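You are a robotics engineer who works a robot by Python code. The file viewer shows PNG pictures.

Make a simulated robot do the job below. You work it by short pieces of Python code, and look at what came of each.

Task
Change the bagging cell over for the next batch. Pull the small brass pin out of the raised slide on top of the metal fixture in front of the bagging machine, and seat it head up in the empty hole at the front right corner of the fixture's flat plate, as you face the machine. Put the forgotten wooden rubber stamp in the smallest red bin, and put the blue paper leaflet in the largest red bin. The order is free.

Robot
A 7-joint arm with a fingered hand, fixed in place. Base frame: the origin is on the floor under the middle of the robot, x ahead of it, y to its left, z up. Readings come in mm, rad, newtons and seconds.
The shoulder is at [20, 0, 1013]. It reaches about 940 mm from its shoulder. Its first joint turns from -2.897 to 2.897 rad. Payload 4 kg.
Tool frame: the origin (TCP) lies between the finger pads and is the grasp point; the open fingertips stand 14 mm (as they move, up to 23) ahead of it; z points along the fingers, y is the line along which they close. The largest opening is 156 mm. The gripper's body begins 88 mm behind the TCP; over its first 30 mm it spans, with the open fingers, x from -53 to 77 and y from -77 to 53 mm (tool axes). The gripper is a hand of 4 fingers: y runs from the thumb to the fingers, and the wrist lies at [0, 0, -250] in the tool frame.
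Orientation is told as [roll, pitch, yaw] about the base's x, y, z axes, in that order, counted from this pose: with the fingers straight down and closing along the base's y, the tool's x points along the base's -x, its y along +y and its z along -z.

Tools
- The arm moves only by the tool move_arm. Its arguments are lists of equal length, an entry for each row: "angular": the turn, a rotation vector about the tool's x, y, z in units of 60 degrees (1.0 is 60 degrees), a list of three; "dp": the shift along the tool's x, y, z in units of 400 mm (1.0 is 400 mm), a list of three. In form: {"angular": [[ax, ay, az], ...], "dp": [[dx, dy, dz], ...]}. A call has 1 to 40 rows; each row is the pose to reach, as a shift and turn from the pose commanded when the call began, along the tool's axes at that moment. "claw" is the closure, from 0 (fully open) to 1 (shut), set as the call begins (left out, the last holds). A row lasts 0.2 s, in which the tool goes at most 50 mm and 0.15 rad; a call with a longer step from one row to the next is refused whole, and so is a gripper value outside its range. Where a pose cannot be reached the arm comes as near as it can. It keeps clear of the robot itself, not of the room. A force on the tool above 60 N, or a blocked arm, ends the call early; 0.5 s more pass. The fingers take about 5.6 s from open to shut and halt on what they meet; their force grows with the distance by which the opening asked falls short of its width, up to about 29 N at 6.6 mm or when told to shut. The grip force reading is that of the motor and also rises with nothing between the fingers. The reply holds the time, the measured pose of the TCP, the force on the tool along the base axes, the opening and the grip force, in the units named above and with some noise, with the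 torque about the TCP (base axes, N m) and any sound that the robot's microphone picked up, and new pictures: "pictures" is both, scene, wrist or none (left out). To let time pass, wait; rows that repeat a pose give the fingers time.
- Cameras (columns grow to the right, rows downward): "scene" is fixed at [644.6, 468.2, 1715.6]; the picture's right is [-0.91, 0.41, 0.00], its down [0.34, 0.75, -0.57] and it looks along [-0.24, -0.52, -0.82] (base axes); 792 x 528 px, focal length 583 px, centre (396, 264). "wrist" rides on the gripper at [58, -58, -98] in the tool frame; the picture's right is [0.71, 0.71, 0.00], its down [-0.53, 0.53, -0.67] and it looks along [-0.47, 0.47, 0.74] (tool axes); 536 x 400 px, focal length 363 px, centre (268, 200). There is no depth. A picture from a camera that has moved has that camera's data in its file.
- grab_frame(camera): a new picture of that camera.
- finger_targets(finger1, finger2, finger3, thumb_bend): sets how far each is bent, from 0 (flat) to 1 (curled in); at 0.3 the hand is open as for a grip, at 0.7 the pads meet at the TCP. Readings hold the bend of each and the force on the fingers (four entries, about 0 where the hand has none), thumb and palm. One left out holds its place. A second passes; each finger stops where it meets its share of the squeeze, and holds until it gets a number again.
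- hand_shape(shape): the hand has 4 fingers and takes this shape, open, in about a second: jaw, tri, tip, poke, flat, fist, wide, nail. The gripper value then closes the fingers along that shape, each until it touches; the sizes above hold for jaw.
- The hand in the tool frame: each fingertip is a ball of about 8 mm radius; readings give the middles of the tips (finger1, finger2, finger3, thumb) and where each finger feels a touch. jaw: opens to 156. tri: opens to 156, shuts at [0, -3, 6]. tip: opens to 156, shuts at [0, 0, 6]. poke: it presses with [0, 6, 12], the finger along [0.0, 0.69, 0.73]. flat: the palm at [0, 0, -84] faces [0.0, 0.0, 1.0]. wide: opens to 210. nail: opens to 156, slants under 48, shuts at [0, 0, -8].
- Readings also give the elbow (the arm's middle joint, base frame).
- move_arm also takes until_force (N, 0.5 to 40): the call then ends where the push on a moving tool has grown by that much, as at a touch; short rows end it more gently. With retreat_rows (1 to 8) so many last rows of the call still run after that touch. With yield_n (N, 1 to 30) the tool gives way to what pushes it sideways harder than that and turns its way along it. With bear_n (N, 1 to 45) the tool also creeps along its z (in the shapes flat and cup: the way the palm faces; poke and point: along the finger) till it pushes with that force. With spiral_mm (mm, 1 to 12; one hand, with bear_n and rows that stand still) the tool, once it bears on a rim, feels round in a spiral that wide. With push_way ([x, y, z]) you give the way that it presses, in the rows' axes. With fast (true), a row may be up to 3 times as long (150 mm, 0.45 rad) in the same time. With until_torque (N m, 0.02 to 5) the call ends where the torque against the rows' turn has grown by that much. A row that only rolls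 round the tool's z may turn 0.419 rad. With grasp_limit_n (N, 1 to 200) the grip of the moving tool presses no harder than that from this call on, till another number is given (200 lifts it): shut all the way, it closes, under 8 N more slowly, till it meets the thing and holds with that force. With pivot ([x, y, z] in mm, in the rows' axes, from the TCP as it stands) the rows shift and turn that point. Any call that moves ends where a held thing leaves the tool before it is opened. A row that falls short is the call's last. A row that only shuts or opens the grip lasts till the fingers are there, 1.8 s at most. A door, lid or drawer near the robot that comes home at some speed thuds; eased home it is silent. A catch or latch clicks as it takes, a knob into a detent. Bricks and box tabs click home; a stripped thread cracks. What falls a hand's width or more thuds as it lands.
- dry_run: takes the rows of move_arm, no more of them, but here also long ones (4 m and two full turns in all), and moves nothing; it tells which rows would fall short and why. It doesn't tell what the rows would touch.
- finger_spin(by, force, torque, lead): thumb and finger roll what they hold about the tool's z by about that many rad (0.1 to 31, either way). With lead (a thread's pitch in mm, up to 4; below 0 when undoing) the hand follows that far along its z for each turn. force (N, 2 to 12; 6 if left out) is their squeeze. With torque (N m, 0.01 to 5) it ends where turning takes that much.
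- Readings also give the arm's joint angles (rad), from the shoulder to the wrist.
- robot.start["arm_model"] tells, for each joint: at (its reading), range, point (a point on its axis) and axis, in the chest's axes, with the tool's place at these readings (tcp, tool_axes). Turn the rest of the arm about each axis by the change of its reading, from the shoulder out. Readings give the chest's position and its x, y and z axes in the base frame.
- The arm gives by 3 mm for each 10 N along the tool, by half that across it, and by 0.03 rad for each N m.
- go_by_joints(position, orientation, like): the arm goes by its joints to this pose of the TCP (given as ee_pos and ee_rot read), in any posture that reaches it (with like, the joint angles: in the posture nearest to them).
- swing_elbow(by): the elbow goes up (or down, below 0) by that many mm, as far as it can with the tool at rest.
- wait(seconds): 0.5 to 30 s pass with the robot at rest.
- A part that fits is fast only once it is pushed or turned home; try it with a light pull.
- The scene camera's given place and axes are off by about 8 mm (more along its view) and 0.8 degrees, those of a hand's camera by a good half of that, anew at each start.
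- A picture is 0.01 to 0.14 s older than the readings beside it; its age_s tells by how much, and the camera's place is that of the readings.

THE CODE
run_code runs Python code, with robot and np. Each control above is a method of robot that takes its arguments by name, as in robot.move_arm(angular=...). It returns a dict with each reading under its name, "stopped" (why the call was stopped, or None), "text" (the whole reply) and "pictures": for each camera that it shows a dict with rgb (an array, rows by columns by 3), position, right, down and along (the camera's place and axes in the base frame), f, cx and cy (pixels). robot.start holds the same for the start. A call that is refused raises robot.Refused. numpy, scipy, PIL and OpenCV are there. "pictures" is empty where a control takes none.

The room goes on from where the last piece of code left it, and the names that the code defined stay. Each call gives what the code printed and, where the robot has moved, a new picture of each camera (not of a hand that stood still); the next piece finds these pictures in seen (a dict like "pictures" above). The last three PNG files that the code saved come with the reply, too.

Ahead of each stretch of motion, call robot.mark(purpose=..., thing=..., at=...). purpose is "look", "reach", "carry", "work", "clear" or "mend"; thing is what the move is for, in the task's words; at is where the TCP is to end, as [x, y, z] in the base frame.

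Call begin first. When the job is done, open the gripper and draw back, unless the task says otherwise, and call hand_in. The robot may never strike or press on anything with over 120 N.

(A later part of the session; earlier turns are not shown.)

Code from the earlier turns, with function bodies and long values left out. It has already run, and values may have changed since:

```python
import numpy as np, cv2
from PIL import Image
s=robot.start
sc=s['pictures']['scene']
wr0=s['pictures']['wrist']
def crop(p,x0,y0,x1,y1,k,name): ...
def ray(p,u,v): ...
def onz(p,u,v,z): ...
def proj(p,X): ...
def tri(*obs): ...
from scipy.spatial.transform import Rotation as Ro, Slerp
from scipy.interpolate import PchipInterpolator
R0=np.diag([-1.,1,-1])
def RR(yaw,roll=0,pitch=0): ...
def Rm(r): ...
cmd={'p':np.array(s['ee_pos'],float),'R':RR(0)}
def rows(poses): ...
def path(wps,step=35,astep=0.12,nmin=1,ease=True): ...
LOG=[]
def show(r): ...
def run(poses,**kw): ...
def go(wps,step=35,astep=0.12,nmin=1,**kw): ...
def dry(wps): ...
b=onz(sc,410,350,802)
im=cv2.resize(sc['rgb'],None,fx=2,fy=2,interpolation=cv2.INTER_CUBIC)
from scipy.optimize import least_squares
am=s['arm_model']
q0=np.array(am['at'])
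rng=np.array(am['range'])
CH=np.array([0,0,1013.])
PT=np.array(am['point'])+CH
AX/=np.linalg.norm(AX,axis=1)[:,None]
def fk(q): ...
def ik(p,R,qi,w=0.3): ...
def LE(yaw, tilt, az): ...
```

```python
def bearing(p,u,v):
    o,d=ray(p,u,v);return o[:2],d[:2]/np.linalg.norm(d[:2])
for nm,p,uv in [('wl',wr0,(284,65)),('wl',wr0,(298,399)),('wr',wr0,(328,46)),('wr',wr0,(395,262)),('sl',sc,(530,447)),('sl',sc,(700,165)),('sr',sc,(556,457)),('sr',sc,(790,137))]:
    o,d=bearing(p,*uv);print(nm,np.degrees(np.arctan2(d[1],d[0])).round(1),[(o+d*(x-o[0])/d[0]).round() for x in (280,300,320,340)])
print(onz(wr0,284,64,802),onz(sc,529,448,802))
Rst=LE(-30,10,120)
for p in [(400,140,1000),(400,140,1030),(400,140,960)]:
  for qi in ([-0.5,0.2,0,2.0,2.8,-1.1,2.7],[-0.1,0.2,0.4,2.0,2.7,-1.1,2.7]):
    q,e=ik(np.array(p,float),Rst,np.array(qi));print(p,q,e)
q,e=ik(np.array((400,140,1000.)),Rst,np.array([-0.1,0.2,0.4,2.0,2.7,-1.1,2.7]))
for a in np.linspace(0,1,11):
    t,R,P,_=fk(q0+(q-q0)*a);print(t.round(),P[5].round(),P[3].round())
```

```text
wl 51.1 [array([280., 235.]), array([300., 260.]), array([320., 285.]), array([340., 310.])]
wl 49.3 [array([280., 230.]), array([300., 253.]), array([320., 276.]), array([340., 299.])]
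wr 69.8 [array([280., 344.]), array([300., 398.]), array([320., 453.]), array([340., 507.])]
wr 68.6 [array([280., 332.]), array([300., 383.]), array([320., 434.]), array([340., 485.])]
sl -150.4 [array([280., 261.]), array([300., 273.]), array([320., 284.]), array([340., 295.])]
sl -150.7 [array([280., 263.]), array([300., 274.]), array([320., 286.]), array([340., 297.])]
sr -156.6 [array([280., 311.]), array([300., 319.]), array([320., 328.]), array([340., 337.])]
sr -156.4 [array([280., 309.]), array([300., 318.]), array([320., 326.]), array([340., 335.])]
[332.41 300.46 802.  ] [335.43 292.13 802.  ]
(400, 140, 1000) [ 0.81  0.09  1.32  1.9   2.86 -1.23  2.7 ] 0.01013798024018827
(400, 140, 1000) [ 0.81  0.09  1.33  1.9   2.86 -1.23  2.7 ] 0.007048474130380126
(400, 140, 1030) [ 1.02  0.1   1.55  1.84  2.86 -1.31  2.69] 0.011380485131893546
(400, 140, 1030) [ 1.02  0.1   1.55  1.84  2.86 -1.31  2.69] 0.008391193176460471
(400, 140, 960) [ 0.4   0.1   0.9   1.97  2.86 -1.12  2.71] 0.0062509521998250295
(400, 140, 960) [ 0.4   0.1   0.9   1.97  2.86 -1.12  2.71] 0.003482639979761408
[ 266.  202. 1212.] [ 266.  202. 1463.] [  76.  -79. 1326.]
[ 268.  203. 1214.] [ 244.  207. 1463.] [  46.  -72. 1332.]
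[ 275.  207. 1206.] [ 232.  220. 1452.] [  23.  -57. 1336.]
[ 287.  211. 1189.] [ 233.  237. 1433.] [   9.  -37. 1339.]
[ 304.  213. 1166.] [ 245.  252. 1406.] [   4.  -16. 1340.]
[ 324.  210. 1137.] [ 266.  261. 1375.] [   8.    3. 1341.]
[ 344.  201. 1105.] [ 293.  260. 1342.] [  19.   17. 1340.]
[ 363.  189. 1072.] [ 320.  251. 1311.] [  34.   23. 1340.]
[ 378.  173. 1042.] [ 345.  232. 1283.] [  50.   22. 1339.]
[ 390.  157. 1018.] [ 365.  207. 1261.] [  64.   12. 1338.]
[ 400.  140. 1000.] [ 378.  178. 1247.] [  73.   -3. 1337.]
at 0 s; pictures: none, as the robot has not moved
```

```python
def dbox(X,lo,hi):
    return np.linalg.norm(np.maximum(np.maximum(np.array(lo)-X,X-np.array(hi)),0),axis=-1)
OB={'post':([262,288,0],[340,355,2500]),'bracket':([422,5,800],[440,65,1155])}
def spheres(q,op=86):
    t,R,P,A=fk(q);S=[];
    for a in np.linspace(0,1,12): S.append((*(P[3]+(P[5]-P[3])*a),55))
    S.append((*P[5],65))
    for z,r in ((-200,50),(-140,55),(-105,55)): S.append((*(t+R@[0,0,z]),r))
    S.append((*(t+R@[58,-58,-105]),25))
    for d in ([1,0,0],[-1,0,0],[0,1,0],[0,-1,0]):
        for rr,z in ((op,6),(max(op*0.5+32,45),-35),(50,-80)): S.append((*(t+R@(np.array(d)*rr+[0,0,z])),11))
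    return np.array(S)
def clear(q,op=86):
    S=spheres(q,op);return np.array([ (dbox(S[:,:3],*b)-S[:,3]).min() for b in OB.values()])
def jclear(qa,qb,op=86): return np.min([clear(qa+(qb-qa)*a,op) for a in np.linspace(0,1,15)],axis=0)
print(clear(q0))
res=[]
for tilt,az in ((15,100),(18,100),(15,120),(20,90)):
  for p in [(400,150,960),(370,130,960),(340,110,980),(330,90,1020),(350,120,1000),(300,100,1000),(300,80,1060)]:
    for j1 in (-1.4,-1.0,-0.6,-0.2):
        q,e=ik(np.array(p,float),LE(-30,tilt,az),np.array([j1,0.15,j1+0.45,2.0,2.7,-1.1,2.7]))
        if e<0.5: res.append((jclear(q0,q).min(),tilt,az,p,q,jclear(q0,q)))
res.sort(key=lambda x:-x[0])
for r in res[:40]: print(*r[1:])
```

```text
[-11.   151.17]
15 100 (370, 130, 960) [-2.3  -0.27 -1.64  2.01  2.62 -1.29  2.96] [-11.    11.76]
15 100 (370, 130, 960) [-2.29 -0.31 -1.62  2.01  2.58 -1.31  2.99] [-11.    11.76]
15 100 (340, 110, 980) [-1.42 -0.14 -0.85  2.09  2.78 -1.27  2.81] [-11.    -3.07]
15 100 (340, 110, 980) [-1.04 -0.1  -0.5   2.09  2.83 -1.25  2.75] [-11.    -3.07]
15 100 (340, 110, 980) [-0.72 -0.09 -0.2   2.09  2.86 -1.24  2.72] [-11.    -3.07]
15 100 (340, 110, 980) [-0.72 -0.09 -0.2   2.09  2.86 -1.24  2.72] [-11.    -3.07]
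15 100 (330, 90, 1020) [-1.36 -0.27 -0.77  2.07  2.72 -1.4   2.82] [-11.     5.44]
15 100 (330, 90, 1020) [-1.02 -0.21 -0.48  2.07  2.8  -1.37  2.73] [-11.     5.68]
15 100 (330, 90, 1020) [-0.63 -0.18 -0.13  2.07  2.86 -1.35  2.66] [-11.     6.04]
15 100 (330, 90, 1020) [-0.62 -0.18 -0.13  2.07  2.86 -1.35  2.66] [-11.     6.05]
15 100 (350, 120, 1000) [-1.44 -0.11 -0.87  2.01  2.81 -1.32  2.78] [-11.     1.33]
15 100 (350, 120, 1000) [-1.04 -0.08 -0.5   2.01  2.85 -1.31  2.73] [-11.     1.33]
15 100 (350, 120, 1000) [-0.89 -0.07 -0.35  2.01  2.86 -1.3   2.72] [-11.     1.33]
15 100 (350, 120, 1000) [-0.89 -0.07 -0.35  2.01  2.86 -1.3   2.72] [-11.     1.32]
15 100 (300, 100, 1000) [-1.36 -0.32 -0.69  2.17  2.71 -1.38  2.92] [-11.    33.37]
15 100 (300, 100, 1000) [-1.03 -0.26 -0.42  2.17  2.79 -1.34  2.83] [-11.    33.75]
15 100 (300, 100, 1000) [-0.69 -0.23 -0.12  2.17  2.86 -1.31  2.75] [-11.   34.2]
15 100 (300, 100, 1000) [-0.69 -0.23 -0.12  2.17  2.86 -1.31  2.75] [-11.   34.2]
15 100 (300, 80, 1060) [-1.31 -0.39 -0.63  2.06  2.69 -1.55  2.87] [-11.    32.68]
15 100 (300, 80, 1060) [-1.   -0.33 -0.41  2.06  2.78 -1.51  2.76] [-11.    33.02]
15 100 (300, 80, 1060) [-0.63 -0.3  -0.11  2.06  2.86 -1.47  2.66] [-11.    33.98]
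15 100 (300, 80, 1060) [-0.63 -0.3  -0.11  2.06  2.86 -1.47  2.66] [-11.  34.]
18 100 (340, 110, 980) [-1.44 -0.11 -0.85  2.09  2.76 -1.29  2.83] [-11.    -2.82]
18 100 (340, 110, 980) [-1.05 -0.08 -0.48  2.09  2.8  -1.27  2.79] [-11.    -2.82]
18 100 (340, 110, 980) [-0.65 -0.07 -0.1   2.09  2.83 -1.26  2.76] [-11.    -2.82]
18 100 (340, 110, 980) [-0.25 -0.08  0.29  2.09  2.85 -1.25  2.73] [-11.    -2.82]
18 100 (330, 90, 1020) [-1.38 -0.24 -0.76  2.06  2.69 -1.42  2.84] [-11.     5.69]
18 100 (330, 90, 1020) [-1.03 -0.19 -0.46  2.06  2.76 -1.39  2.77] [-11.     5.92]
18 100 (330, 90, 1020) [-0.63 -0.17 -0.11  2.06  2.82 -1.36  2.7 ] [-11.     6.25]
18 100 (330, 90, 1020) [-0.34 -0.17  0.16  2.06  2.86 -1.35  2.66] [-11.     6.53]
18 100 (350, 120, 1000) [-1.45 -0.08 -0.86  2.01  2.79 -1.34  2.8 ] [-11.     1.84]
18 100 (350, 120, 1000) [-1.06 -0.06 -0.48  2.01  2.82 -1.33  2.77] [-11.     1.84]
18 100 (350, 120, 1000) [-0.65 -0.05 -0.1   2.01  2.84 -1.32  2.75] [-11.     1.84]
18 100 (350, 120, 1000) [-0.25 -0.05  0.3   2.01  2.85 -1.31  2.73] [-11.     1.84]
18 100 (300, 100, 1000) [-1.38 -0.29 -0.69  2.17  2.69 -1.4   2.95] [-11.    33.76]
18 100 (300, 100, 1000) [-1.04 -0.23 -0.4   2.17  2.76 -1.36  2.86] [-11.   34.1]
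18 100 (300, 100, 1000) [-0.66 -0.21 -0.07  2.17  2.83 -1.33  2.78] [-11.    34.55]
18 100 (300, 100, 1000) [-0.48 -0.21  0.09  2.17  2.86 -1.32  2.75] [-11.   34.8]
18 100 (300, 80, 1060) [-1.33 -0.37 -0.63  2.06  2.67 -1.57  2.89] [-11.   33.1]
18 100 (300, 80, 1060) [-1.01 -0.31 -0.39  2.06  2.75 -1.52  2.79] [-11.    33.41]
at 0 s; pictures: none, as the robot has not moved
```

```python
OB['post']=([275,292,0],[338,340,2500])
for pA,RA in [((300,135,1100),LE(-15,6,100)),((320,135,1060),LE(-20,8,100)),((340,135,1030),LE(-22,10,100))]:
    qa,e=ik(np.array(pA,float),RA,q0);print('A',pA,qa,e,jclear(q0,qa,60),clear(qa,48))
    for tilt,az in ((15,100),(17,90)):
      for p in [(405,135,935)]:
        for j1 in (-1.2,-0.8,-0.4):
            q,e=ik(np.array(p,float),LE(-30,tilt,az),np.array([j1,0.15,j1+0.45,2.0,2.8,-1.1,2.7]))
            print('   ',tilt,az,q,round(e,1),jclear(qa,q,48),fk((qa+q)/2)[0].round(),fk((qa+q)/2)[2][5].round())
```

```text
A (300, 135, 1100) [-1.72 -0.48 -0.85  1.9   2.71 -1.64  2.76] 0.0003312723965563332 [18.06 72.7 ] [66.18 79.61]
    15 100 [-0.46  0.16  0.03  1.94  2.86 -1.14  2.71] 0.0 [ 9.61 34.99] [ 349.  153. 1063.] [ 306.  210. 1303.]
    15 100 [-0.46  0.16  0.03  1.94  2.86 -1.14  2.71] 0.0 [ 9.61 34.99] [ 349.  153. 1063.] [ 306.  210. 1303.]
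    15 100 [-0.42  0.16  0.07  1.94  2.85 -1.14  2.72] 0.0 [ 8.65 34.99] [ 349.  153. 1064.] [ 305.  211. 1304.]
    17 90 [-0.49  0.21  0.    1.89  2.86 -1.21  2.71] 0.0 [ 1.96 34.77] [ 348.  153. 1066.] [ 310.  216. 1305.]
    17 90 [-0.49  0.21  0.    1.89  2.86 -1.21  2.71] 0.0 [ 1.96 34.77] [ 348.  153. 1066.] [ 310.  216. 1305.]
    17 90 [-0.43  0.21  0.07  1.89  2.85 -1.21  2.72] 0.0 [ 0.21 34.77] [ 348.  153. 1067.] [ 308.  218. 1306.]
A (320, 135, 1060) [-1.72 -0.39 -0.95  1.95  2.71 -1.52  2.79] 0.0003409230503050279 [18.06 55.84] [57.64 64.19]
    15 100 [-0.46  0.16  0.03  1.94  2.86 -1.14  2.71] 0.0 [15.7  34.99] [ 361.  145. 1040.] [ 322.  205. 1279.]
    15 100 [-0.46  0.16  0.03  1.94  2.86 -1.14  2.71] 0.0 [15.7  34.99] [ 361.  145. 1040.] [ 322.  205. 1279.]
    15 100 [-0.42  0.16  0.07  1.94  2.85 -1.14  2.72] 0.0 [14.81 34.99] [ 361.  145. 1041.] [ 321.  206. 1280.]
    17 90 [-0.49  0.21  0.    1.89  2.86 -1.21  2.71] 0.0 [ 8.33 34.77] [ 361.  145. 1042.] [ 325.  212. 1281.]
    17 90 [-0.49  0.21  0.    1.89  2.86 -1.21  2.71] 0.0 [ 8.33 34.77] [ 361.  145. 1042.] [ 325.  212. 1281.]
    17 90 [-0.43  0.21  0.07  1.89  2.85 -1.21  2.72] 0.0 [ 6.65 34.77] [ 361.  145. 1044.] [ 324.  213. 1281.]
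A (340, 135, 1030) [-1.75 -0.28 -1.06  1.97  2.74 -1.42  2.75] 0.0002925193754654574 [17.47 42.82] [49.14 52.53]
    15 100 [-0.46  0.16  0.03  1.94  2.86 -1.14  2.71] 0.0 [19.95 34.99] [ 374.  140. 1018.] [ 338.  204. 1258.]
    15 100 [-0.46  0.16  0.03  1.94  2.86 -1.14  2.71] 0.0 [19.95 34.99] [ 374.  140. 1018.] [ 338.  204. 1258.]
    15 100 [-0.42  0.16  0.07  1.94  2.85 -1.14  2.72] 0.0 [19.14 34.99] [ 374.  140. 1019.] [ 337.  204. 1258.]
    17 90 [-0.49  0.21  0.    1.89  2.86 -1.21  2.71] 0.0 [13.37 34.77] [ 374.  140. 1021.] [ 342.  210. 1259.]
    17 90 [-0.49  0.21  0.    1.89  2.86 -1.21  2.71] 0.0 [13.37 34.77] [ 374.  140. 1021.] [ 342.  210. 1259.]
    17 90 [-0.43  0.21  0.07  1.89  2.85 -1.21  2.72] 0.0 [11.87 34.77] [ 374.  140. 1022.] [ 341.  211. 1259.]
at 0 s; pictures: none, as the robot has not moved
```

```python
robot.mark(purpose='reach',thing='wooden rubber stamp',at=[410,135,868])
r=go([((280,165,1180),LE(-5,2,100)),((345,130,1015),LE(-25,10,100))],step=26,claw=0.56,pictures='both')
W={'start':wr0,'A':r['pictures']['wrist']}
print(clear(np.array(r['joint angles']),45))
```

```text
{'t': 2.8, 'stopped': None, 'ee_pos': [346.5, 129.8, 1016.9], 'ee_rot': [-0.144, -0.101, -0.432], 'wrist_force': [-0.7, 0.2, 0.1], 'moment': [0.02, -0.03, 0.03], 'grip_width': 66.9, 'gripper_force': 0.0, 'finger forces': [0.0, 0.0, 0.1, 0.1, 0.1, 0.0], 'fingertips': [[42.1, 0.7, 7.4], [0.0, 42.6, 6.8], [-41.9, -0.9, 6.6], [-0.3, -42.0, 5.4]], 'joint angles': [-1.763, -0.267, -1.11, 1.988, 2.74, -1.381, 2.782], 'elbow': [64.7, -63.0, 1330.2]}
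[53.68 44.9 ]
at 3 s; pictures: scene, wrist
```

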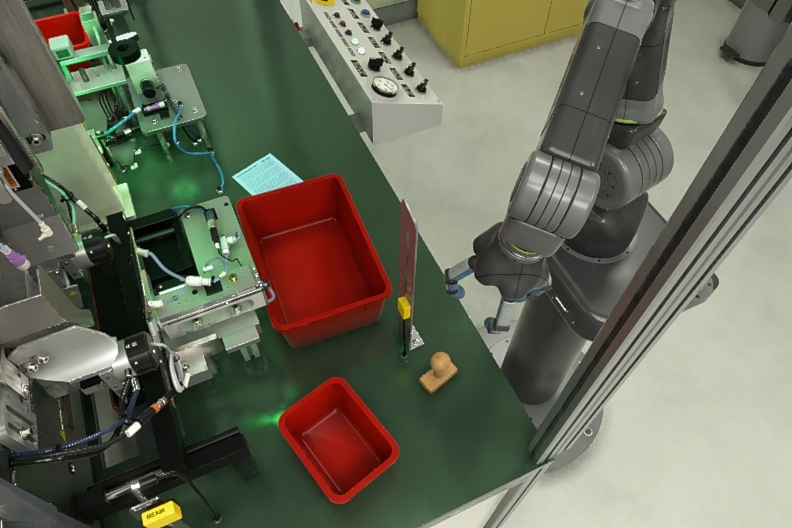

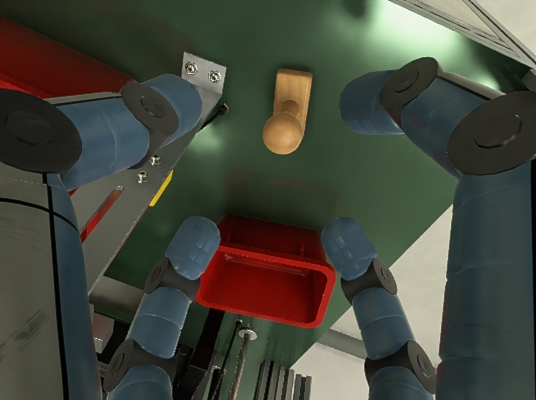

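```python
S={'start':sc,'A':r['pictures']['scene']}
crop(W['A'],160,40,340,220,6,'w.png')
print(tri((wr0,143.6,35),(W['A'],282.7,133.5)),tri((sc,440.6,361.6),(W['A'],282.7,133.5)),tri((sc,440.6,361.6),(W['A'],282.7,133.5),(wr0,143.6,35)))
print('grommet',tri((sc,404.2,356.2),(W['A'],224,108)),tri((wr0,101,6),(W['A'],224,108)))
print([onz(W['A'],u,v,804) for u,v in ((184,52),(226,67),(222,93))])
qa=np.array(r['joint angles'])
for tilt,az in ((15,100),(14,110),(13,100)):
    q,e=ik(np.array((408,138,925.)),LE(-30,tilt,az),np.array([-0.4,0.15,0.1,2.0,2.8,-1.1,2.7]))
    print(q,e,jclear(qa,q,44))
```

```text
(array([408.26, 138.83, 869.81]), [1.1, 1.1]) (array([411.21, 134.28, 870.53]), [4.4, 4.4]) (array([410.15, 136.06, 869.81]), [6.5, 2.2, 4.3])
grommet (array([446.63,  76.86, 809.35]), [5.8, 5.8]) (array([439.07,  83.17, 817.01]), [0.1, 0.1])
[array([410.38,  33.7 , 804.  ]), array([407.66,  72.56, 804.  ]), array([432.78,  75.68, 804.  ])]
[-0.4   0.19  0.1   1.93  2.84 -1.12  2.74] 4.975404776071791e-05 [19.08 38.81]
[-0.4   0.16  0.1   1.97  2.85 -1.07  2.74] 1.6534246096194155e-05 [24.57 38.59]
[-0.3   0.18  0.19  1.94  2.86 -1.11  2.72] 0.00032345369152503203 [23.04 38.74]
at 3 s; pictures: w.png
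```

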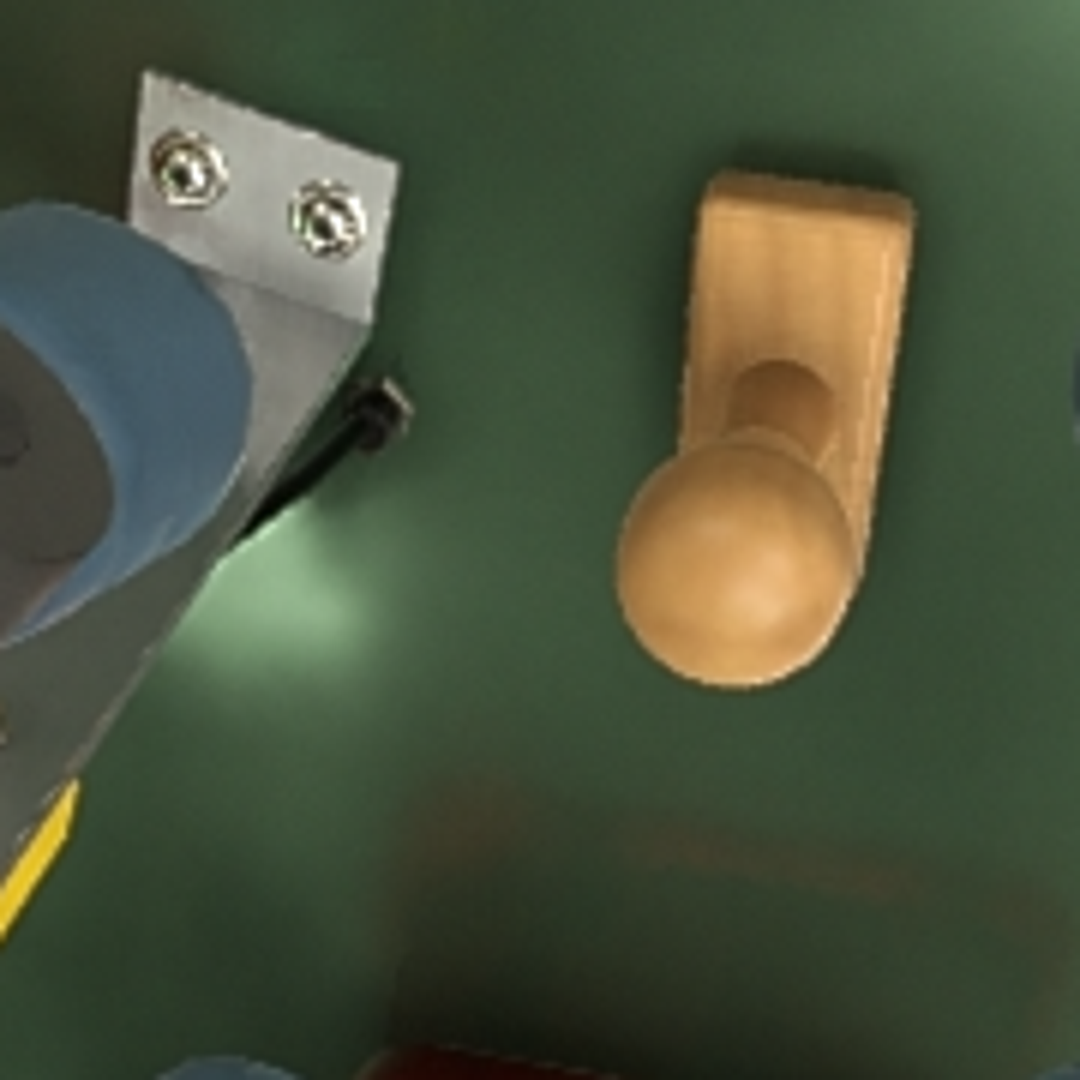

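```python
OB['bracket']=([426,25,800],[442,77,1160])
Rst=LE(-30,14,110)
pB=np.array([409,138,870.])-Rst[:,2]*45
q,e=ik(pB,Rst,np.array([-0.4,0.15,0.1,2.0,2.8,-1.1,2.7]));print(pB,q,e,jclear(qa,q,44))
def eul(R): return Ro.from_matrix(R@R0.T).as_euler('xyz').tolist()
if jclear(qa,q,44).min()>12:
    r=robot.go_by_joints(position=pB.tolist(),orientation=eul(Rst),like=q.tolist());print(r['text'])
    cmd['p']=pB;cmd['R']=Rst
    W['B']=robot.grab_frame(camera='wrist')['pictures']['wrist']
```

```text
[405.28 148.23 913.66] [-0.41  0.18  0.11  1.98  2.84 -1.05  2.77] 3.6368088259553544e-05 [16.54 34.03]
t: 6.4
ee_pos: [405.3, 147.2, 913.3]
ee_rot: [-0.164, -0.191, -0.507]
wrist_force: [0.5, -0.8, 0.1]
moment: [-0.01, -0.01, 0.02]
grip_width: 66.9
gripper_force: 0.1
shape: jaw
bend: [0.53, 0.53, 0.53, 0.53]
finger forces: [0.0, 0.1, 0.0, 0.0, 0.1, 0.0]
fingertips: [[42.1, 0.7, 7.4], [0.0, 42.6, 6.8], [-41.9, -0.9, 6.6], [-0.3, -42.0, 5.4]]
joint angles: [-0.405, 0.18, 0.119, 1.979, 2.833, -1.049, 2.78]
elbow: [102.2, 39.1, 1326.5]
chest position: [-0.3, 0.5, 1012.4]
chest axes: [[1.0, 0.0, 0.0], [0.0, 1.0, 0.0], [0.0, 0.0, 1.0]]
at 6 s; pictures: scene, wrist
```

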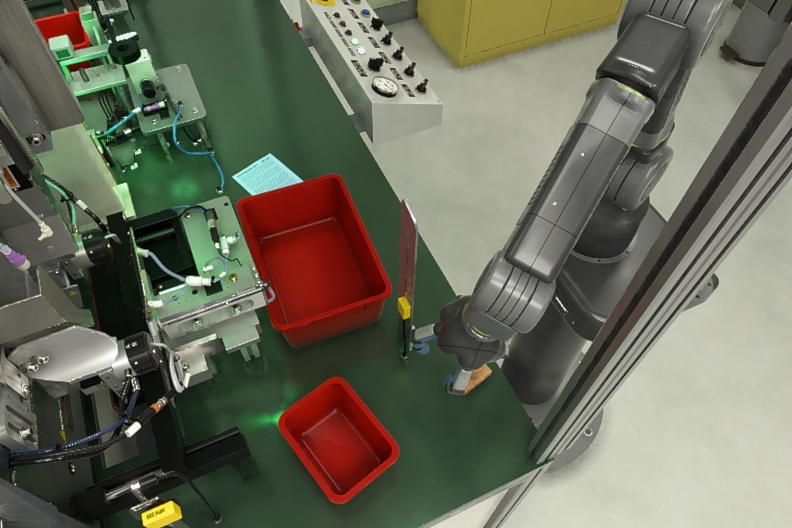

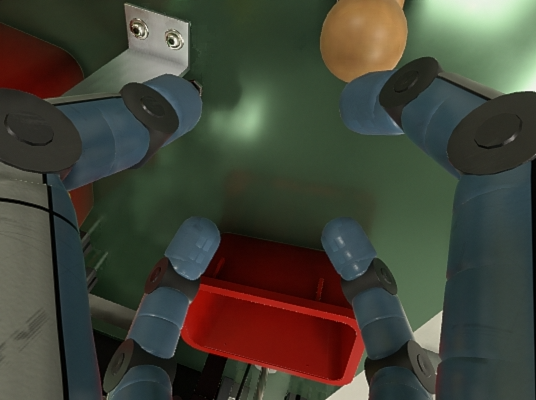

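```python
S['B']=seen['scene']
print({k:v for k,v in r.items() if k not in('text','pictures')}.keys())
print({k:v for k,v in W['B'].items() if k!='rgb'})
print(proj(W['B'],[409,138,870]))
crop(S['B'],380,290,530,420,7,'s.png')
crop(W['B'],290,0,450,140,6,'w.png')
def sphere(p,pts,rad):
    D=np.array([ray(p,*x)[1] for x in pts]);n=np.linalg.lstsq(D,np.ones(len(D)),rcond=None)[0]
    c=1/np.linalg.norm(n);a=np.arccos(c);return p['position']+n*c*rad/np.sin(a)
print(sphere(W['A'],[(160+u/6,40+v/6) for u,v in ((615,565),(735,690),(855,560),(738,441),(650,478),(820,650),(650,655))],15))
print(sphere(W['B'],[(320,40),(407,34),(345,81),(333,7),(398,60),(402,10),(327,65)],15))
d=np.abs(cv2.GaussianBlur(S['B']['rgb'],(0,0),1).astype(int)-cv2.GaussianBlur(sc['rgb'],(0,0),1)).max(2)
Image.fromarray(np.clip(d*4,0,255).astype(np.uint8)).save('d.png')
```

```text
dict_keys(['stopped', 't', 'ee_pos', 'ee_rot', 'wrist_force', 'moment', 'grip_width', 'gripper_force', 'shape', 'bend', 'finger forces', 'fingertips', 'joint angles', 'elbow', 'chest position', 'chest axes'])
{'position': array([ 316.6,  149.2, 1007. ]), 'right': array([-0.25,  0.94, -0.25]), 'down': array([0.66, 0.35, 0.66]), 'along': array([ 0.71,  0.  , -0.71]), 'f': 363.1, 'cx': 268.0, 'cy': 200.0, 'age_s': 0.044}
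[268.85 124.31]
[404.4  137.32 879.13]
[362.16 160.87 868.64]
at 6 s; pictures: s.png, w.png, d.png
```

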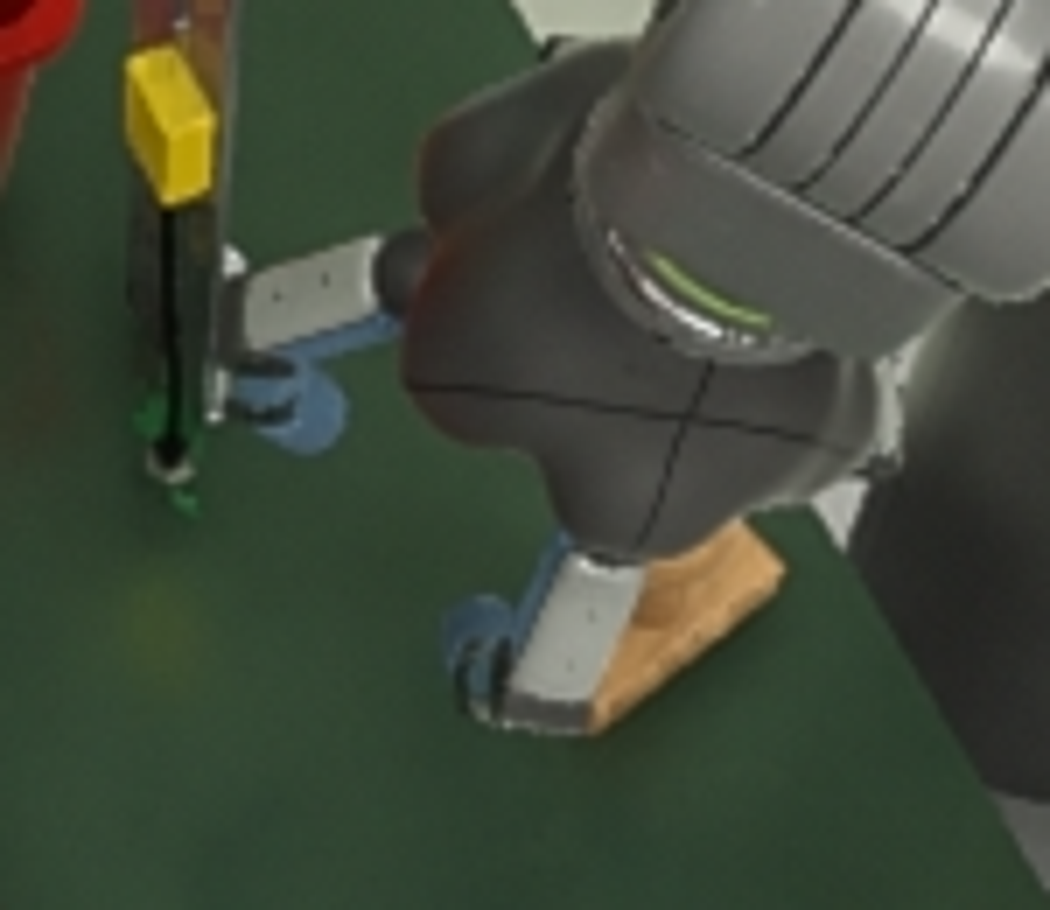

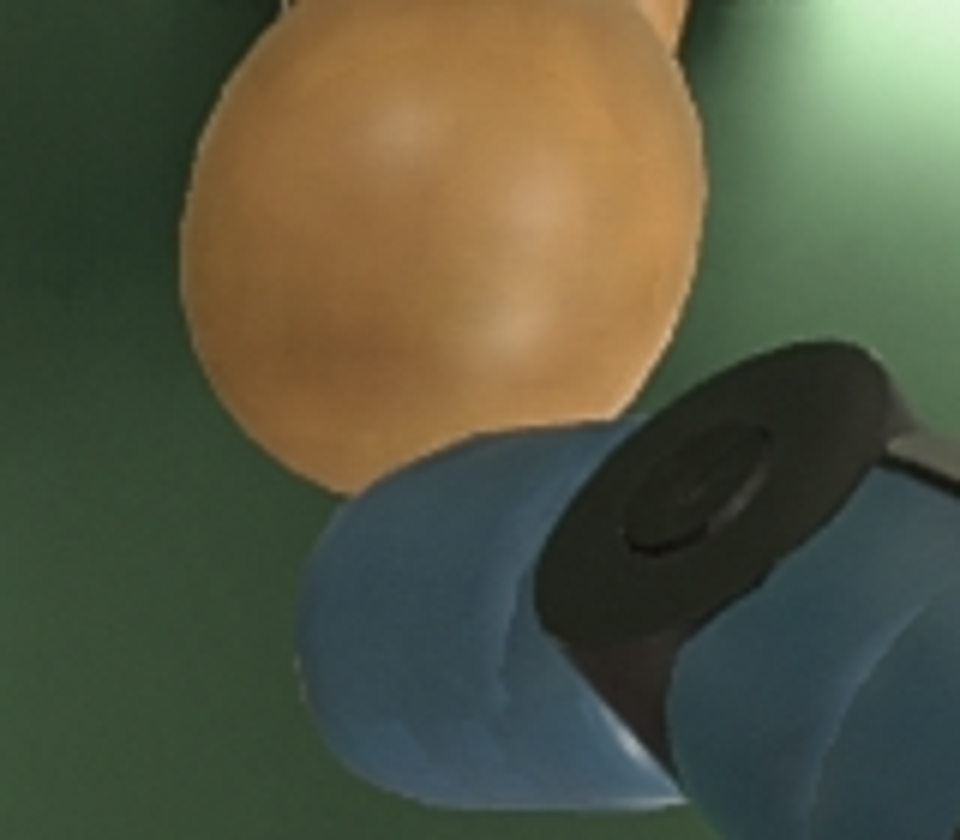

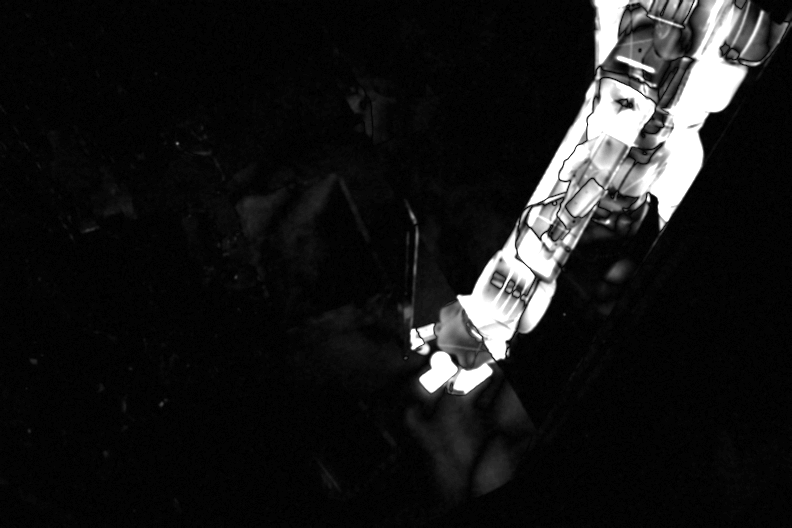

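```python
dl=onz(sc,380+784/7,290+570/7,818)-onz(sc,265+963/5,330+195/5,818);print(dl)
WB=dict(W['B']);WB['position']=W['B']['position']-dl
uv=proj(W['B'],[362.16,160.87,868.64]);print(uv)
for o in ([(wr0,143.6,35),(W['A'],282.7,133.5),(WB,*uv)],[(wr0,143.6,35),(W['A'],282.7,133.5),(WB,*uv),(sc,440.6,361.6)]):
    X,e=tri(*o);print(X+dl,e)
for z in (860,865,870):print(onz(W['B'],*uv,z))
# fixed features: bracket foot
print(tri((W['A'],160+188/6,40+168/6),(W['B'],138,29)),tri((W['A'],160+328/6,40+218/6),(W['B'],174,40)),tri((W['A'],160+399/6,40+163/6),(W['B'],190,23.5)))
print(tri((sc,265+797/5,330+68/5),(W['A'],160+399/6,40+163/6),(W['B'],190,23.5)))
print('bin c3',tri((wr0,30+555/5,995/5),(W['A'],318,327),(W['B'],349,385)),'c2',tri((wr0,30+660/5,755/5),(W['A'],333,267)))
crop(W['B'],110,0,210,90,10,'w.png')
```

```text
[-50.06  27.61   0.  ]
[362.18  38.74]
[367.76 165.48 851.39] [2.4, 2.3, 3.2]
[360.66 162.9  869.29] [5.1, 3.0, 2.5, 5.7]
[365.   161.58 860.  ]
[363.36 161.16 865.  ]
[361.71 160.74 870.  ]
(array([417.82,  44.99, 812.29]), [0.2, 0.2]) (array([417.37,  66.19, 810.36]), [0.3, 0.3]) (array([406.68,  73.38, 806.57]), [0.2, 0.2])
(array([405.92,  71.26, 810.92]), [6.4, 3.0, 3.5])
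bin c3 (array([630.85, 273.52, 873.24]), [1.7, 1.1, 1.2]) c2 (array([537.95, 247.53, 859.72]), [2.0, 2.0])
at 6 s; pictures: w.png
```

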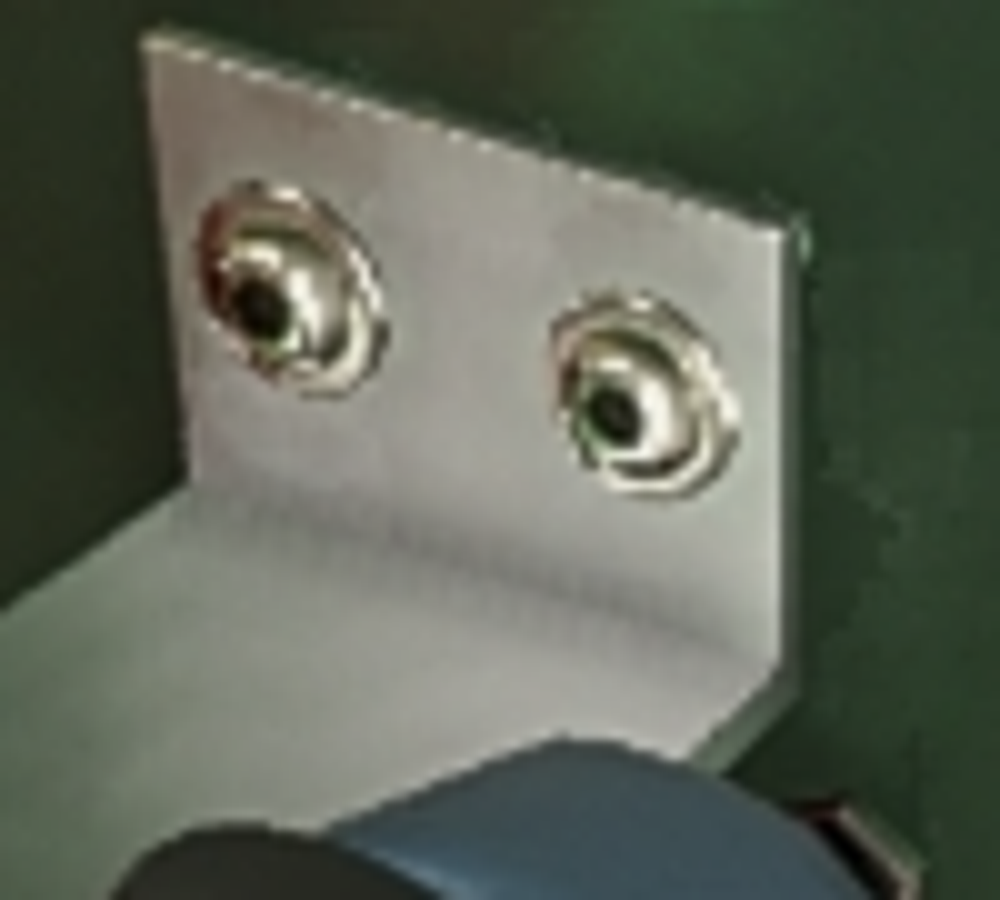

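```python
def spheres(q,op=86):
    t,R,P,A=fk(q);S=[];
    for a in np.linspace(0,1,12): S.append((*(P[3]+(P[5]-P[3])*a),50))
    S.append((*P[5],62))
    for z,r in ((-200,50),(-140,55),(-105,55)): S.append((*(t+R@[0,0,z]),r))
    S.append((*(t+R@[58,-58,-105]),25))
    for d in ([1,0,0],[-1,0,0],[0,1,0],[0,-1,0]):
        for rr,z in ((op,6),(55+op*0.3,-35),(45,-80)): S.append((*(t+R@(np.array(d)*rr+[0,0,z])),11))
    return np.array(S)
qb=np.array(r['joint angles'])
rim=[onz(sc,265+u/5,330+v/5,875) for u,v in ((362,212),(692,612),(366,892),(50,445))];print(rim,np.mean(rim,0))
bot=[onz(sc,265+u/5,330+v/5,805) for u,v in ((362,392),(178,530))];print(bot)
for tilt,az in ((8,80),(8,60),(10,60),(6,90)):
    q,e=ik(np.array([363,161,866.]),LE(-25,tilt,az),qb);print(tilt,az,q,round(e,1),clear(q,42),fk(q)[2][5])
for yaw,tilt,az in ((-25,8,80),(15,8,120),(35,8,140),(35,10,120),(45,10,130)):
  for z in (960,870):
    q,e=ik(np.array([600,185,z*1.]),LE(yaw,tilt,az),np.array([-.2,.7,.2,1.3,2.8,-1,2]));print(yaw,tilt,az,q,round(e,1),clear(q,25),fk(q)[2][3])
```

```text
[array([568.9 ,  81.77, 875.  ]), array([527.58, 236.89, 875.  ]), array([640.26, 268.95, 875.  ]), array([680.21, 113.17, 875.  ])] [604.23 175.2  875.  ]
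[array([585.46, 108.62, 805.  ]), array([654.81, 126.91, 805.  ])]
8 80 [ 0.02  0.23  0.57  2.09  2.86 -0.97  2.73] 0.0 [39.52 49.4 ] [ 369.08  195.36 1113.96]
8 60 [ 0.12  0.27  0.67  2.06  2.86 -1.01  2.71] 0.0 [47.36 48.6 ] [ 380.45  191.22 1113.96]
10 60 [ 0.04  0.28  0.59  2.04  2.86 -1.04  2.72] 0.0 [42.37 49.62] [ 384.77  198.69 1112.59]
6 90 [ 0.12  0.21  0.67  2.12  2.86 -0.93  2.72] 0.0 [45.73 48.27] [ 363.03  187.21 1115.02]
-25 8 80 [-0.25  0.81  0.23  0.89  2.86 -1.54  2.44] 0.0 [124.48  27.97] [ 270.39   73.01 1211.65]
-25 8 80 [-0.25  0.86  0.2   1.05  2.86 -1.33  2.48] 0.0 [125.81   7.78] [ 279.78   74.06 1198.79]
15 8 120 [-0.22  0.71  0.26  1.06  2.83 -1.38  1.79] 0.0 [122.68  37.35] [ 251.29   61.81 1236.99]
15 8 120 [-0.22  0.77  0.25  1.2   2.8  -1.18  1.83] 0.0 [124.92   9.47] [ 265.56   63.39 1220.78]
35 8 140 [-0.17  0.67  0.33  1.14  2.8  -1.31  1.46] 0.0 [128.34  37.9 ] [ 244.96   49.72 1246.26]
35 8 140 [-0.16  0.74  0.32  1.27  2.76 -1.12  1.51] 0.0 [131.9    3.46] [ 261.61   50.28 1228.84]
35 10 120 [-0.21  0.71  0.3   1.07  2.77 -1.38  1.47] 0.0 [119.31  39.41] [ 251.19   60.75 1237.39]
35 10 120 [-0.2   0.78  0.29  1.21  2.73 -1.19  1.53] 0.0 [122.03  12.04] [ 266.18   61.63 1220.57]
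45 10 130 [-0.18  0.68  0.34  1.12  2.75 -1.34  1.31] 0.0 [121.55  40.06] [ 246.81   53.97 1243.5 ]
45 10 130 [-0.17  0.76  0.33  1.26  2.71 -1.14  1.38] 0.0 [125.19   8.95] [ 263.22   54.58 1225.96]
at 6 s; pictures: none, as the robot has not moved
```

```python
Rst=LE(-28,16,40);K=np.array([363,161,866.])
q,e=ik(K,Rst,qb);print(q,e,clear(q,42))
q,e=ik(np.array([601,190,870.]),LE(37,17,105),np.array([-.2,.7,.2,1.3,2.8,-1,2]));print(q,e,clear(q,25))
robot.mark(purpose='reach',thing='wooden rubber stamp',at=K.tolist())
r=go([(K-Rst[:,2]*50,Rst)],step=15,astep=0.08,pictures='both')
W['C']=r['pictures']['wrist'];S['C']=r['pictures']['scene']
print(proj(W['C'],K))
```

```text
[ 0.05  0.39  0.61  1.93  2.86 -1.19  2.76] 0.000766828728795345 [54.48 46.83]
[-0.3   0.84  0.24  1.1   2.66 -1.31  1.55] 0.00047493861031275736 [96.25 34.88]
{'t': 8.1, 'stopped': None, 'ee_pos': [373.2, 170.2, 913.5], 'ee_rot': [-0.257, 0.1, -0.504], 'wrist_force': [-0.8, 0.1, 1.0], 'moment': [-0.01, 0.01, 0.0], 'grip_width': 66.9, 'gripper_force': 0.0, 'finger forces': [0.0, 0.1, 0.0, 0.0, 0.1, 0.0], 'fingertips': [[42.1, 0.7, 7.4], [0.0, 42.6, 6.8], [-41.9, -0.9, 6.6], [-0.3, -42.0, 5.4]], 'joint angles': [0.129, 0.367, 0.726, 1.836, 2.864, -1.318, 2.765], 'elbow': [167.7, 5.4, 1307.9]}
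[263.98 120.41]
at 8 s; pictures: scene, wrist
```

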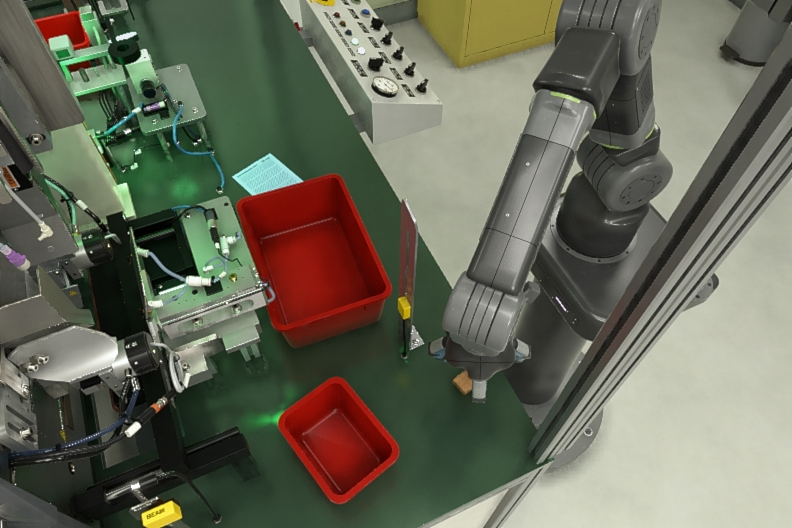

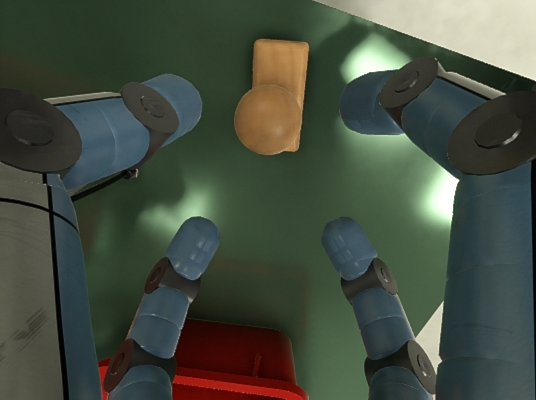

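```python
print(tri((W['B'],*uv),(W['C'],268,119.5)))
K=np.array([362.5,161.5,867.])
r=go([(K,Rst)],step=18,claw=0.64)
r=run([(K,Rst)]*2,claw=1.0,grasp_limit_n=12,pictures='both')
```

```text
(array([365.44, 162.15, 856.47]), [0.7, 0.7])
{'t': 9.6, 'stopped': None, 'ee_pos': [363.3, 160.2, 865.1], 'ee_rot': [-0.257, 0.101, -0.499], 'wrist_force': [-0.3, 0.2, 0.1], 'moment': [0.03, 0.01, 0.0], 'grip_width': 55.7, 'gripper_force': 0.1, 'finger forces': [0.1, 0.1, 0.0, 0.1, 0.1, 0.0], 'fingertips': [[36.1, 0.0, 6.1], [0.6, 35.1, 5.9], [-36.3, -0.1, 6.8], [0.3, -35.9, 5.7]], 'joint angles': [0.122, 0.408, 0.696, 1.932, 2.826, -1.19, 2.789], 'elbow': [175.5, 5.3, 1300.7]}
{'t': 11.5, 'stopped': None, 'ee_pos': [363.2, 160.3, 865.3], 'ee_rot': [-0.257, 0.101, -0.499], 'wrist_force': [0.2, 0.6, 0.4], 'moment': [0.01, -0.03, 0.0], 'grip_width': 26.8, 'gripper_force': 12.1, 'finger forces': [10.7, 11.5, 10.7, 0.0, 11.3, 0.1], 'fingertips': [[19.4, -0.8, 5.8], [-0.7, 20.8, 5.8], [-20.8, -0.3, 6.1], [0.3, -19.4, 6.3]], 'joint angles': [0.122, 0.408, 0.696, 1.932, 2.827, -1.19, 2.789], 'elbow': [175.5, 5.3, 1300.7]}
at 12 s; pictures: scene, wrist
```

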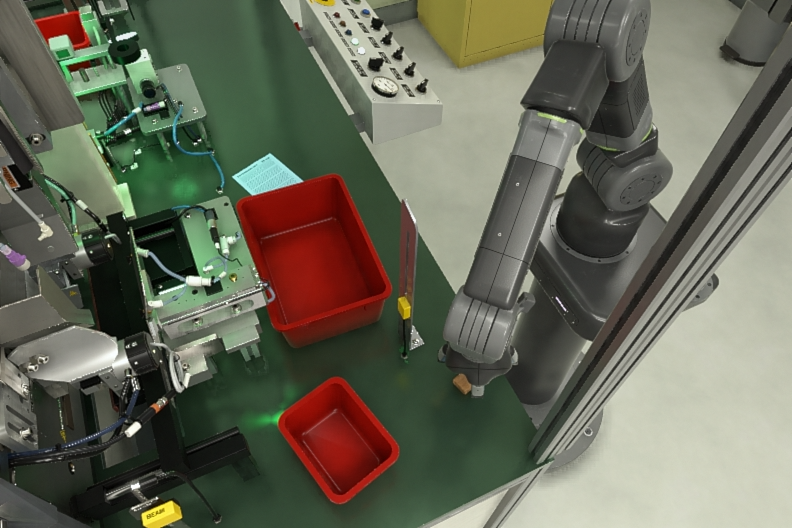

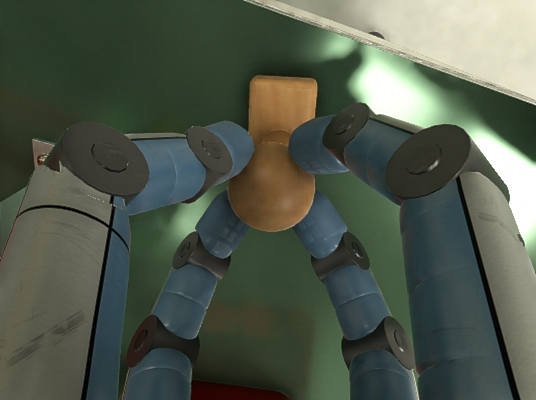

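```python
def pclear(poses,q,op):
    out=[]
    for p,R in poses:
        q,e=ik(p,R,q);out.append([*clear(q,op),e])
    out=np.array(out);return out[:,:-1].min(0),out[:,-1].max(),q
Rbin=LE(40,16,108)
ps=path([((385,168,930),LE(-20,16,48)),((490,180,970),LE(12,16,80)),((602,185,955),Rbin)],step=32)
c=pclear(ps,np.array(r['joint angles']),21);print(c)
print(robot.dry_run(**rows(ps+[(np.array([602,185,868.]),Rbin)]))['text'])
if c[0].min()>25:
    robot.mark(purpose='carry',thing='wooden rubber stamp',at=[602,185,869])
    r=run(ps,pictures='both');W['D']=r['pictures']['wrist'];S['D']=r['pictures']['scene']
    print(clear(np.array(r['joint angles']),21))
```

```text
(array([53.53, 18.13]), np.float64(0.0001407318837252394), array([-0.05,  0.85,  0.74,  1.01,  2.34, -1.55,  1.56]))
every row is in reach
fingertips at the last pose, as now bent (base frame): [[587.0, 171.0, 864.0], [589.0, 199.0, 857.0], [619.0, 197.0, 860.0], [614.0, 170.0, 867.0]]
at 12 s; pictures: scene, wrist
```

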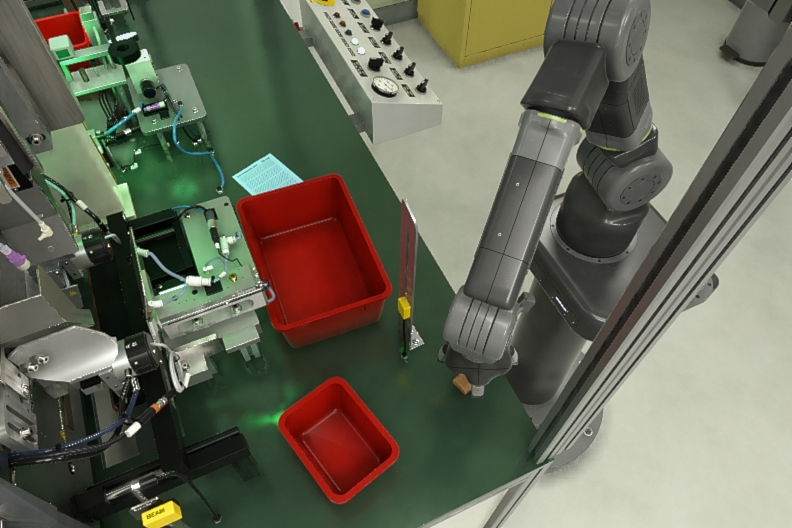

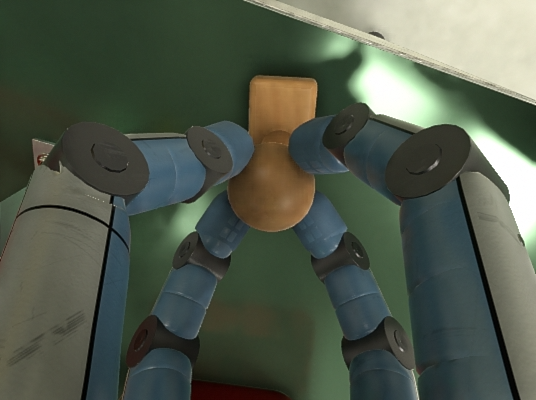

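```python
ps=path([((385,168,930),LE(-20,16,48)),((470,180,965),LE(8,16,76)),((545,184,965),LE(28,16,96))],step=32)
c=pclear(ps,np.array(r['joint angles']),21);print(c)
if c[0].min()>25:
    robot.mark(purpose='carry',thing='wooden rubber stamp',at=[602,185,869])
    r=run(ps,pictures='both');W['D']=r['pictures']['wrist'];S['D']=r['pictures']['scene']
    print(clear(np.array(r['joint angles']),21))
```

```text
(array([53.62, 37.34]), np.float64(9.591225302908599e-05), array([ 0.  ,  0.71,  0.76,  1.23,  2.44, -1.54,  1.83]))
{'t': 14.5, 'stopped': None, 'ee_pos': [545.5, 183.6, 965.2], 'ee_rot': [-0.264, 0.105, 0.475], 'wrist_force': [-1.2, 0.4, 0.0], 'moment': [0.0, 0.01, 0.03], 'grip_width': 26.7, 'gripper_force': 11.9, 'finger forces': [10.5, 11.3, 10.7, 0.0, 11.2, 0.0], 'fingertips': [[19.4, -0.8, 5.8], [-0.7, 20.8, 5.8], [-20.8, -0.3, 6.1], [0.3, -19.4, 6.3]], 'joint angles': [0.005, 0.716, 0.77, 1.227, 2.429, -1.548, 1.831], 'elbow': [254.4, 27.1, 1243.0]}
[105.39  43.2 ]
at 15 s; pictures: scene, wrist
```

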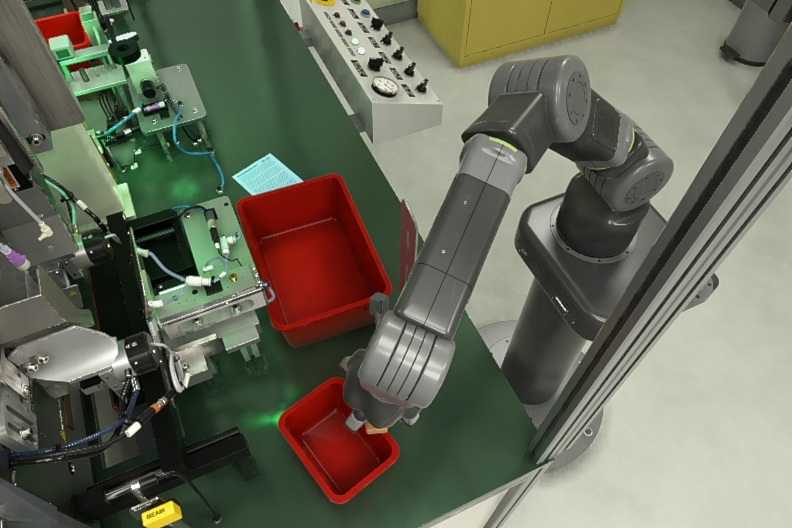

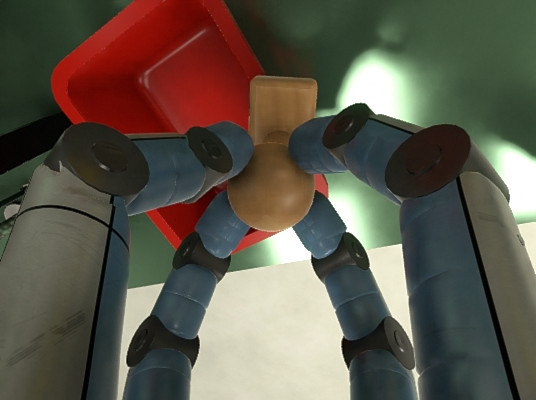

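```python
print(W['D']['position'],proj(sc,W['D']['position']))
print('c4',tri((sc,265+66/5,330+455/5),(W['D'],51,76)))
print([onz(W['D'],u,v,873) for u,v in ((46,72),(185,256),(135,0),(225,0),(329,190))])
print([onz(W['D'],u,v,803) for u,v in ((139,77),(210,24))])
qd=np.array(r['joint angles'])
for j3 in (0.77,0.4,0.2,0.1,0):
    q,e=ik(cmd['p'],cmd['R'],np.array([-0.45+0.6*j3,0.65,j3,1.23,2.8-0.5*j3,-1.45,1.7]))
    ps=path([((598,185,950),Rbin),((602,185,868),Rbin)],step=25)
    print(q,fk(q)[2][3],pclear(ps,q,21))
crop(S['D'],320,270,480,450,6,'s.png')
```

```text
[ 517.1  133.9 1080.5] [377.91 322.04]
c4 (array([675.49, 119.24, 869.57]), [3.5, 3.5])
[array([672.3 , 119.61, 873.  ]), array([639.4, 259.3, 873. ]), array([604.  , 101.14, 873.  ]), array([558.09, 114.52, 873.  ]), array([528.89, 231.08, 873.  ])]
[array([653.04, 138.04, 803.  ]), array([587.08, 118.97, 803.  ])]
[-0.01  0.7   0.73  1.23  2.46 -1.54  1.82] [ 251.18   27.88 1243.8 ] (array([107.03,  -3.55]), np.float64(0.00011623369987887198), array([-0.05,  0.92,  0.69,  1.14,  2.32, -1.38,  1.64]))
[-0.19  0.63  0.41  1.23  2.65 -1.47  1.72] [ 232.24   57.17 1256.25] (array([93.8 , 18.16]), np.float64(0.00010617708379484389), array([-0.2 ,  0.85,  0.4 ,  1.14,  2.55, -1.3 ,  1.54]))
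[-0.31  0.61  0.23  1.23  2.75 -1.44  1.66] [ 222.98   73.48 1259.76] (array([85.36, 30.51]), np.float64(0.00010235408990380337), array([-0.29,  0.82,  0.23,  1.14,  2.67, -1.27,  1.48]))
[-0.37  0.6   0.14  1.23  2.8  -1.43  1.63] [ 218.62   81.67 1260.73] (array([81.17, 36.64]), np.float64(0.0001011292967928863), array([-0.34,  0.82,  0.15,  1.14,  2.74, -1.25,  1.45]))
[-0.42  0.6   0.05  1.23  2.85 -1.42  1.6 ] [ 214.44   89.88 1261.2 ] (array([77.  , 42.71]), np.float64(0.00010038307212174158), array([-0.38,  0.81,  0.06,  1.14,  2.8 , -1.24,  1.42]))
at 15 s; pictures: s.png
```

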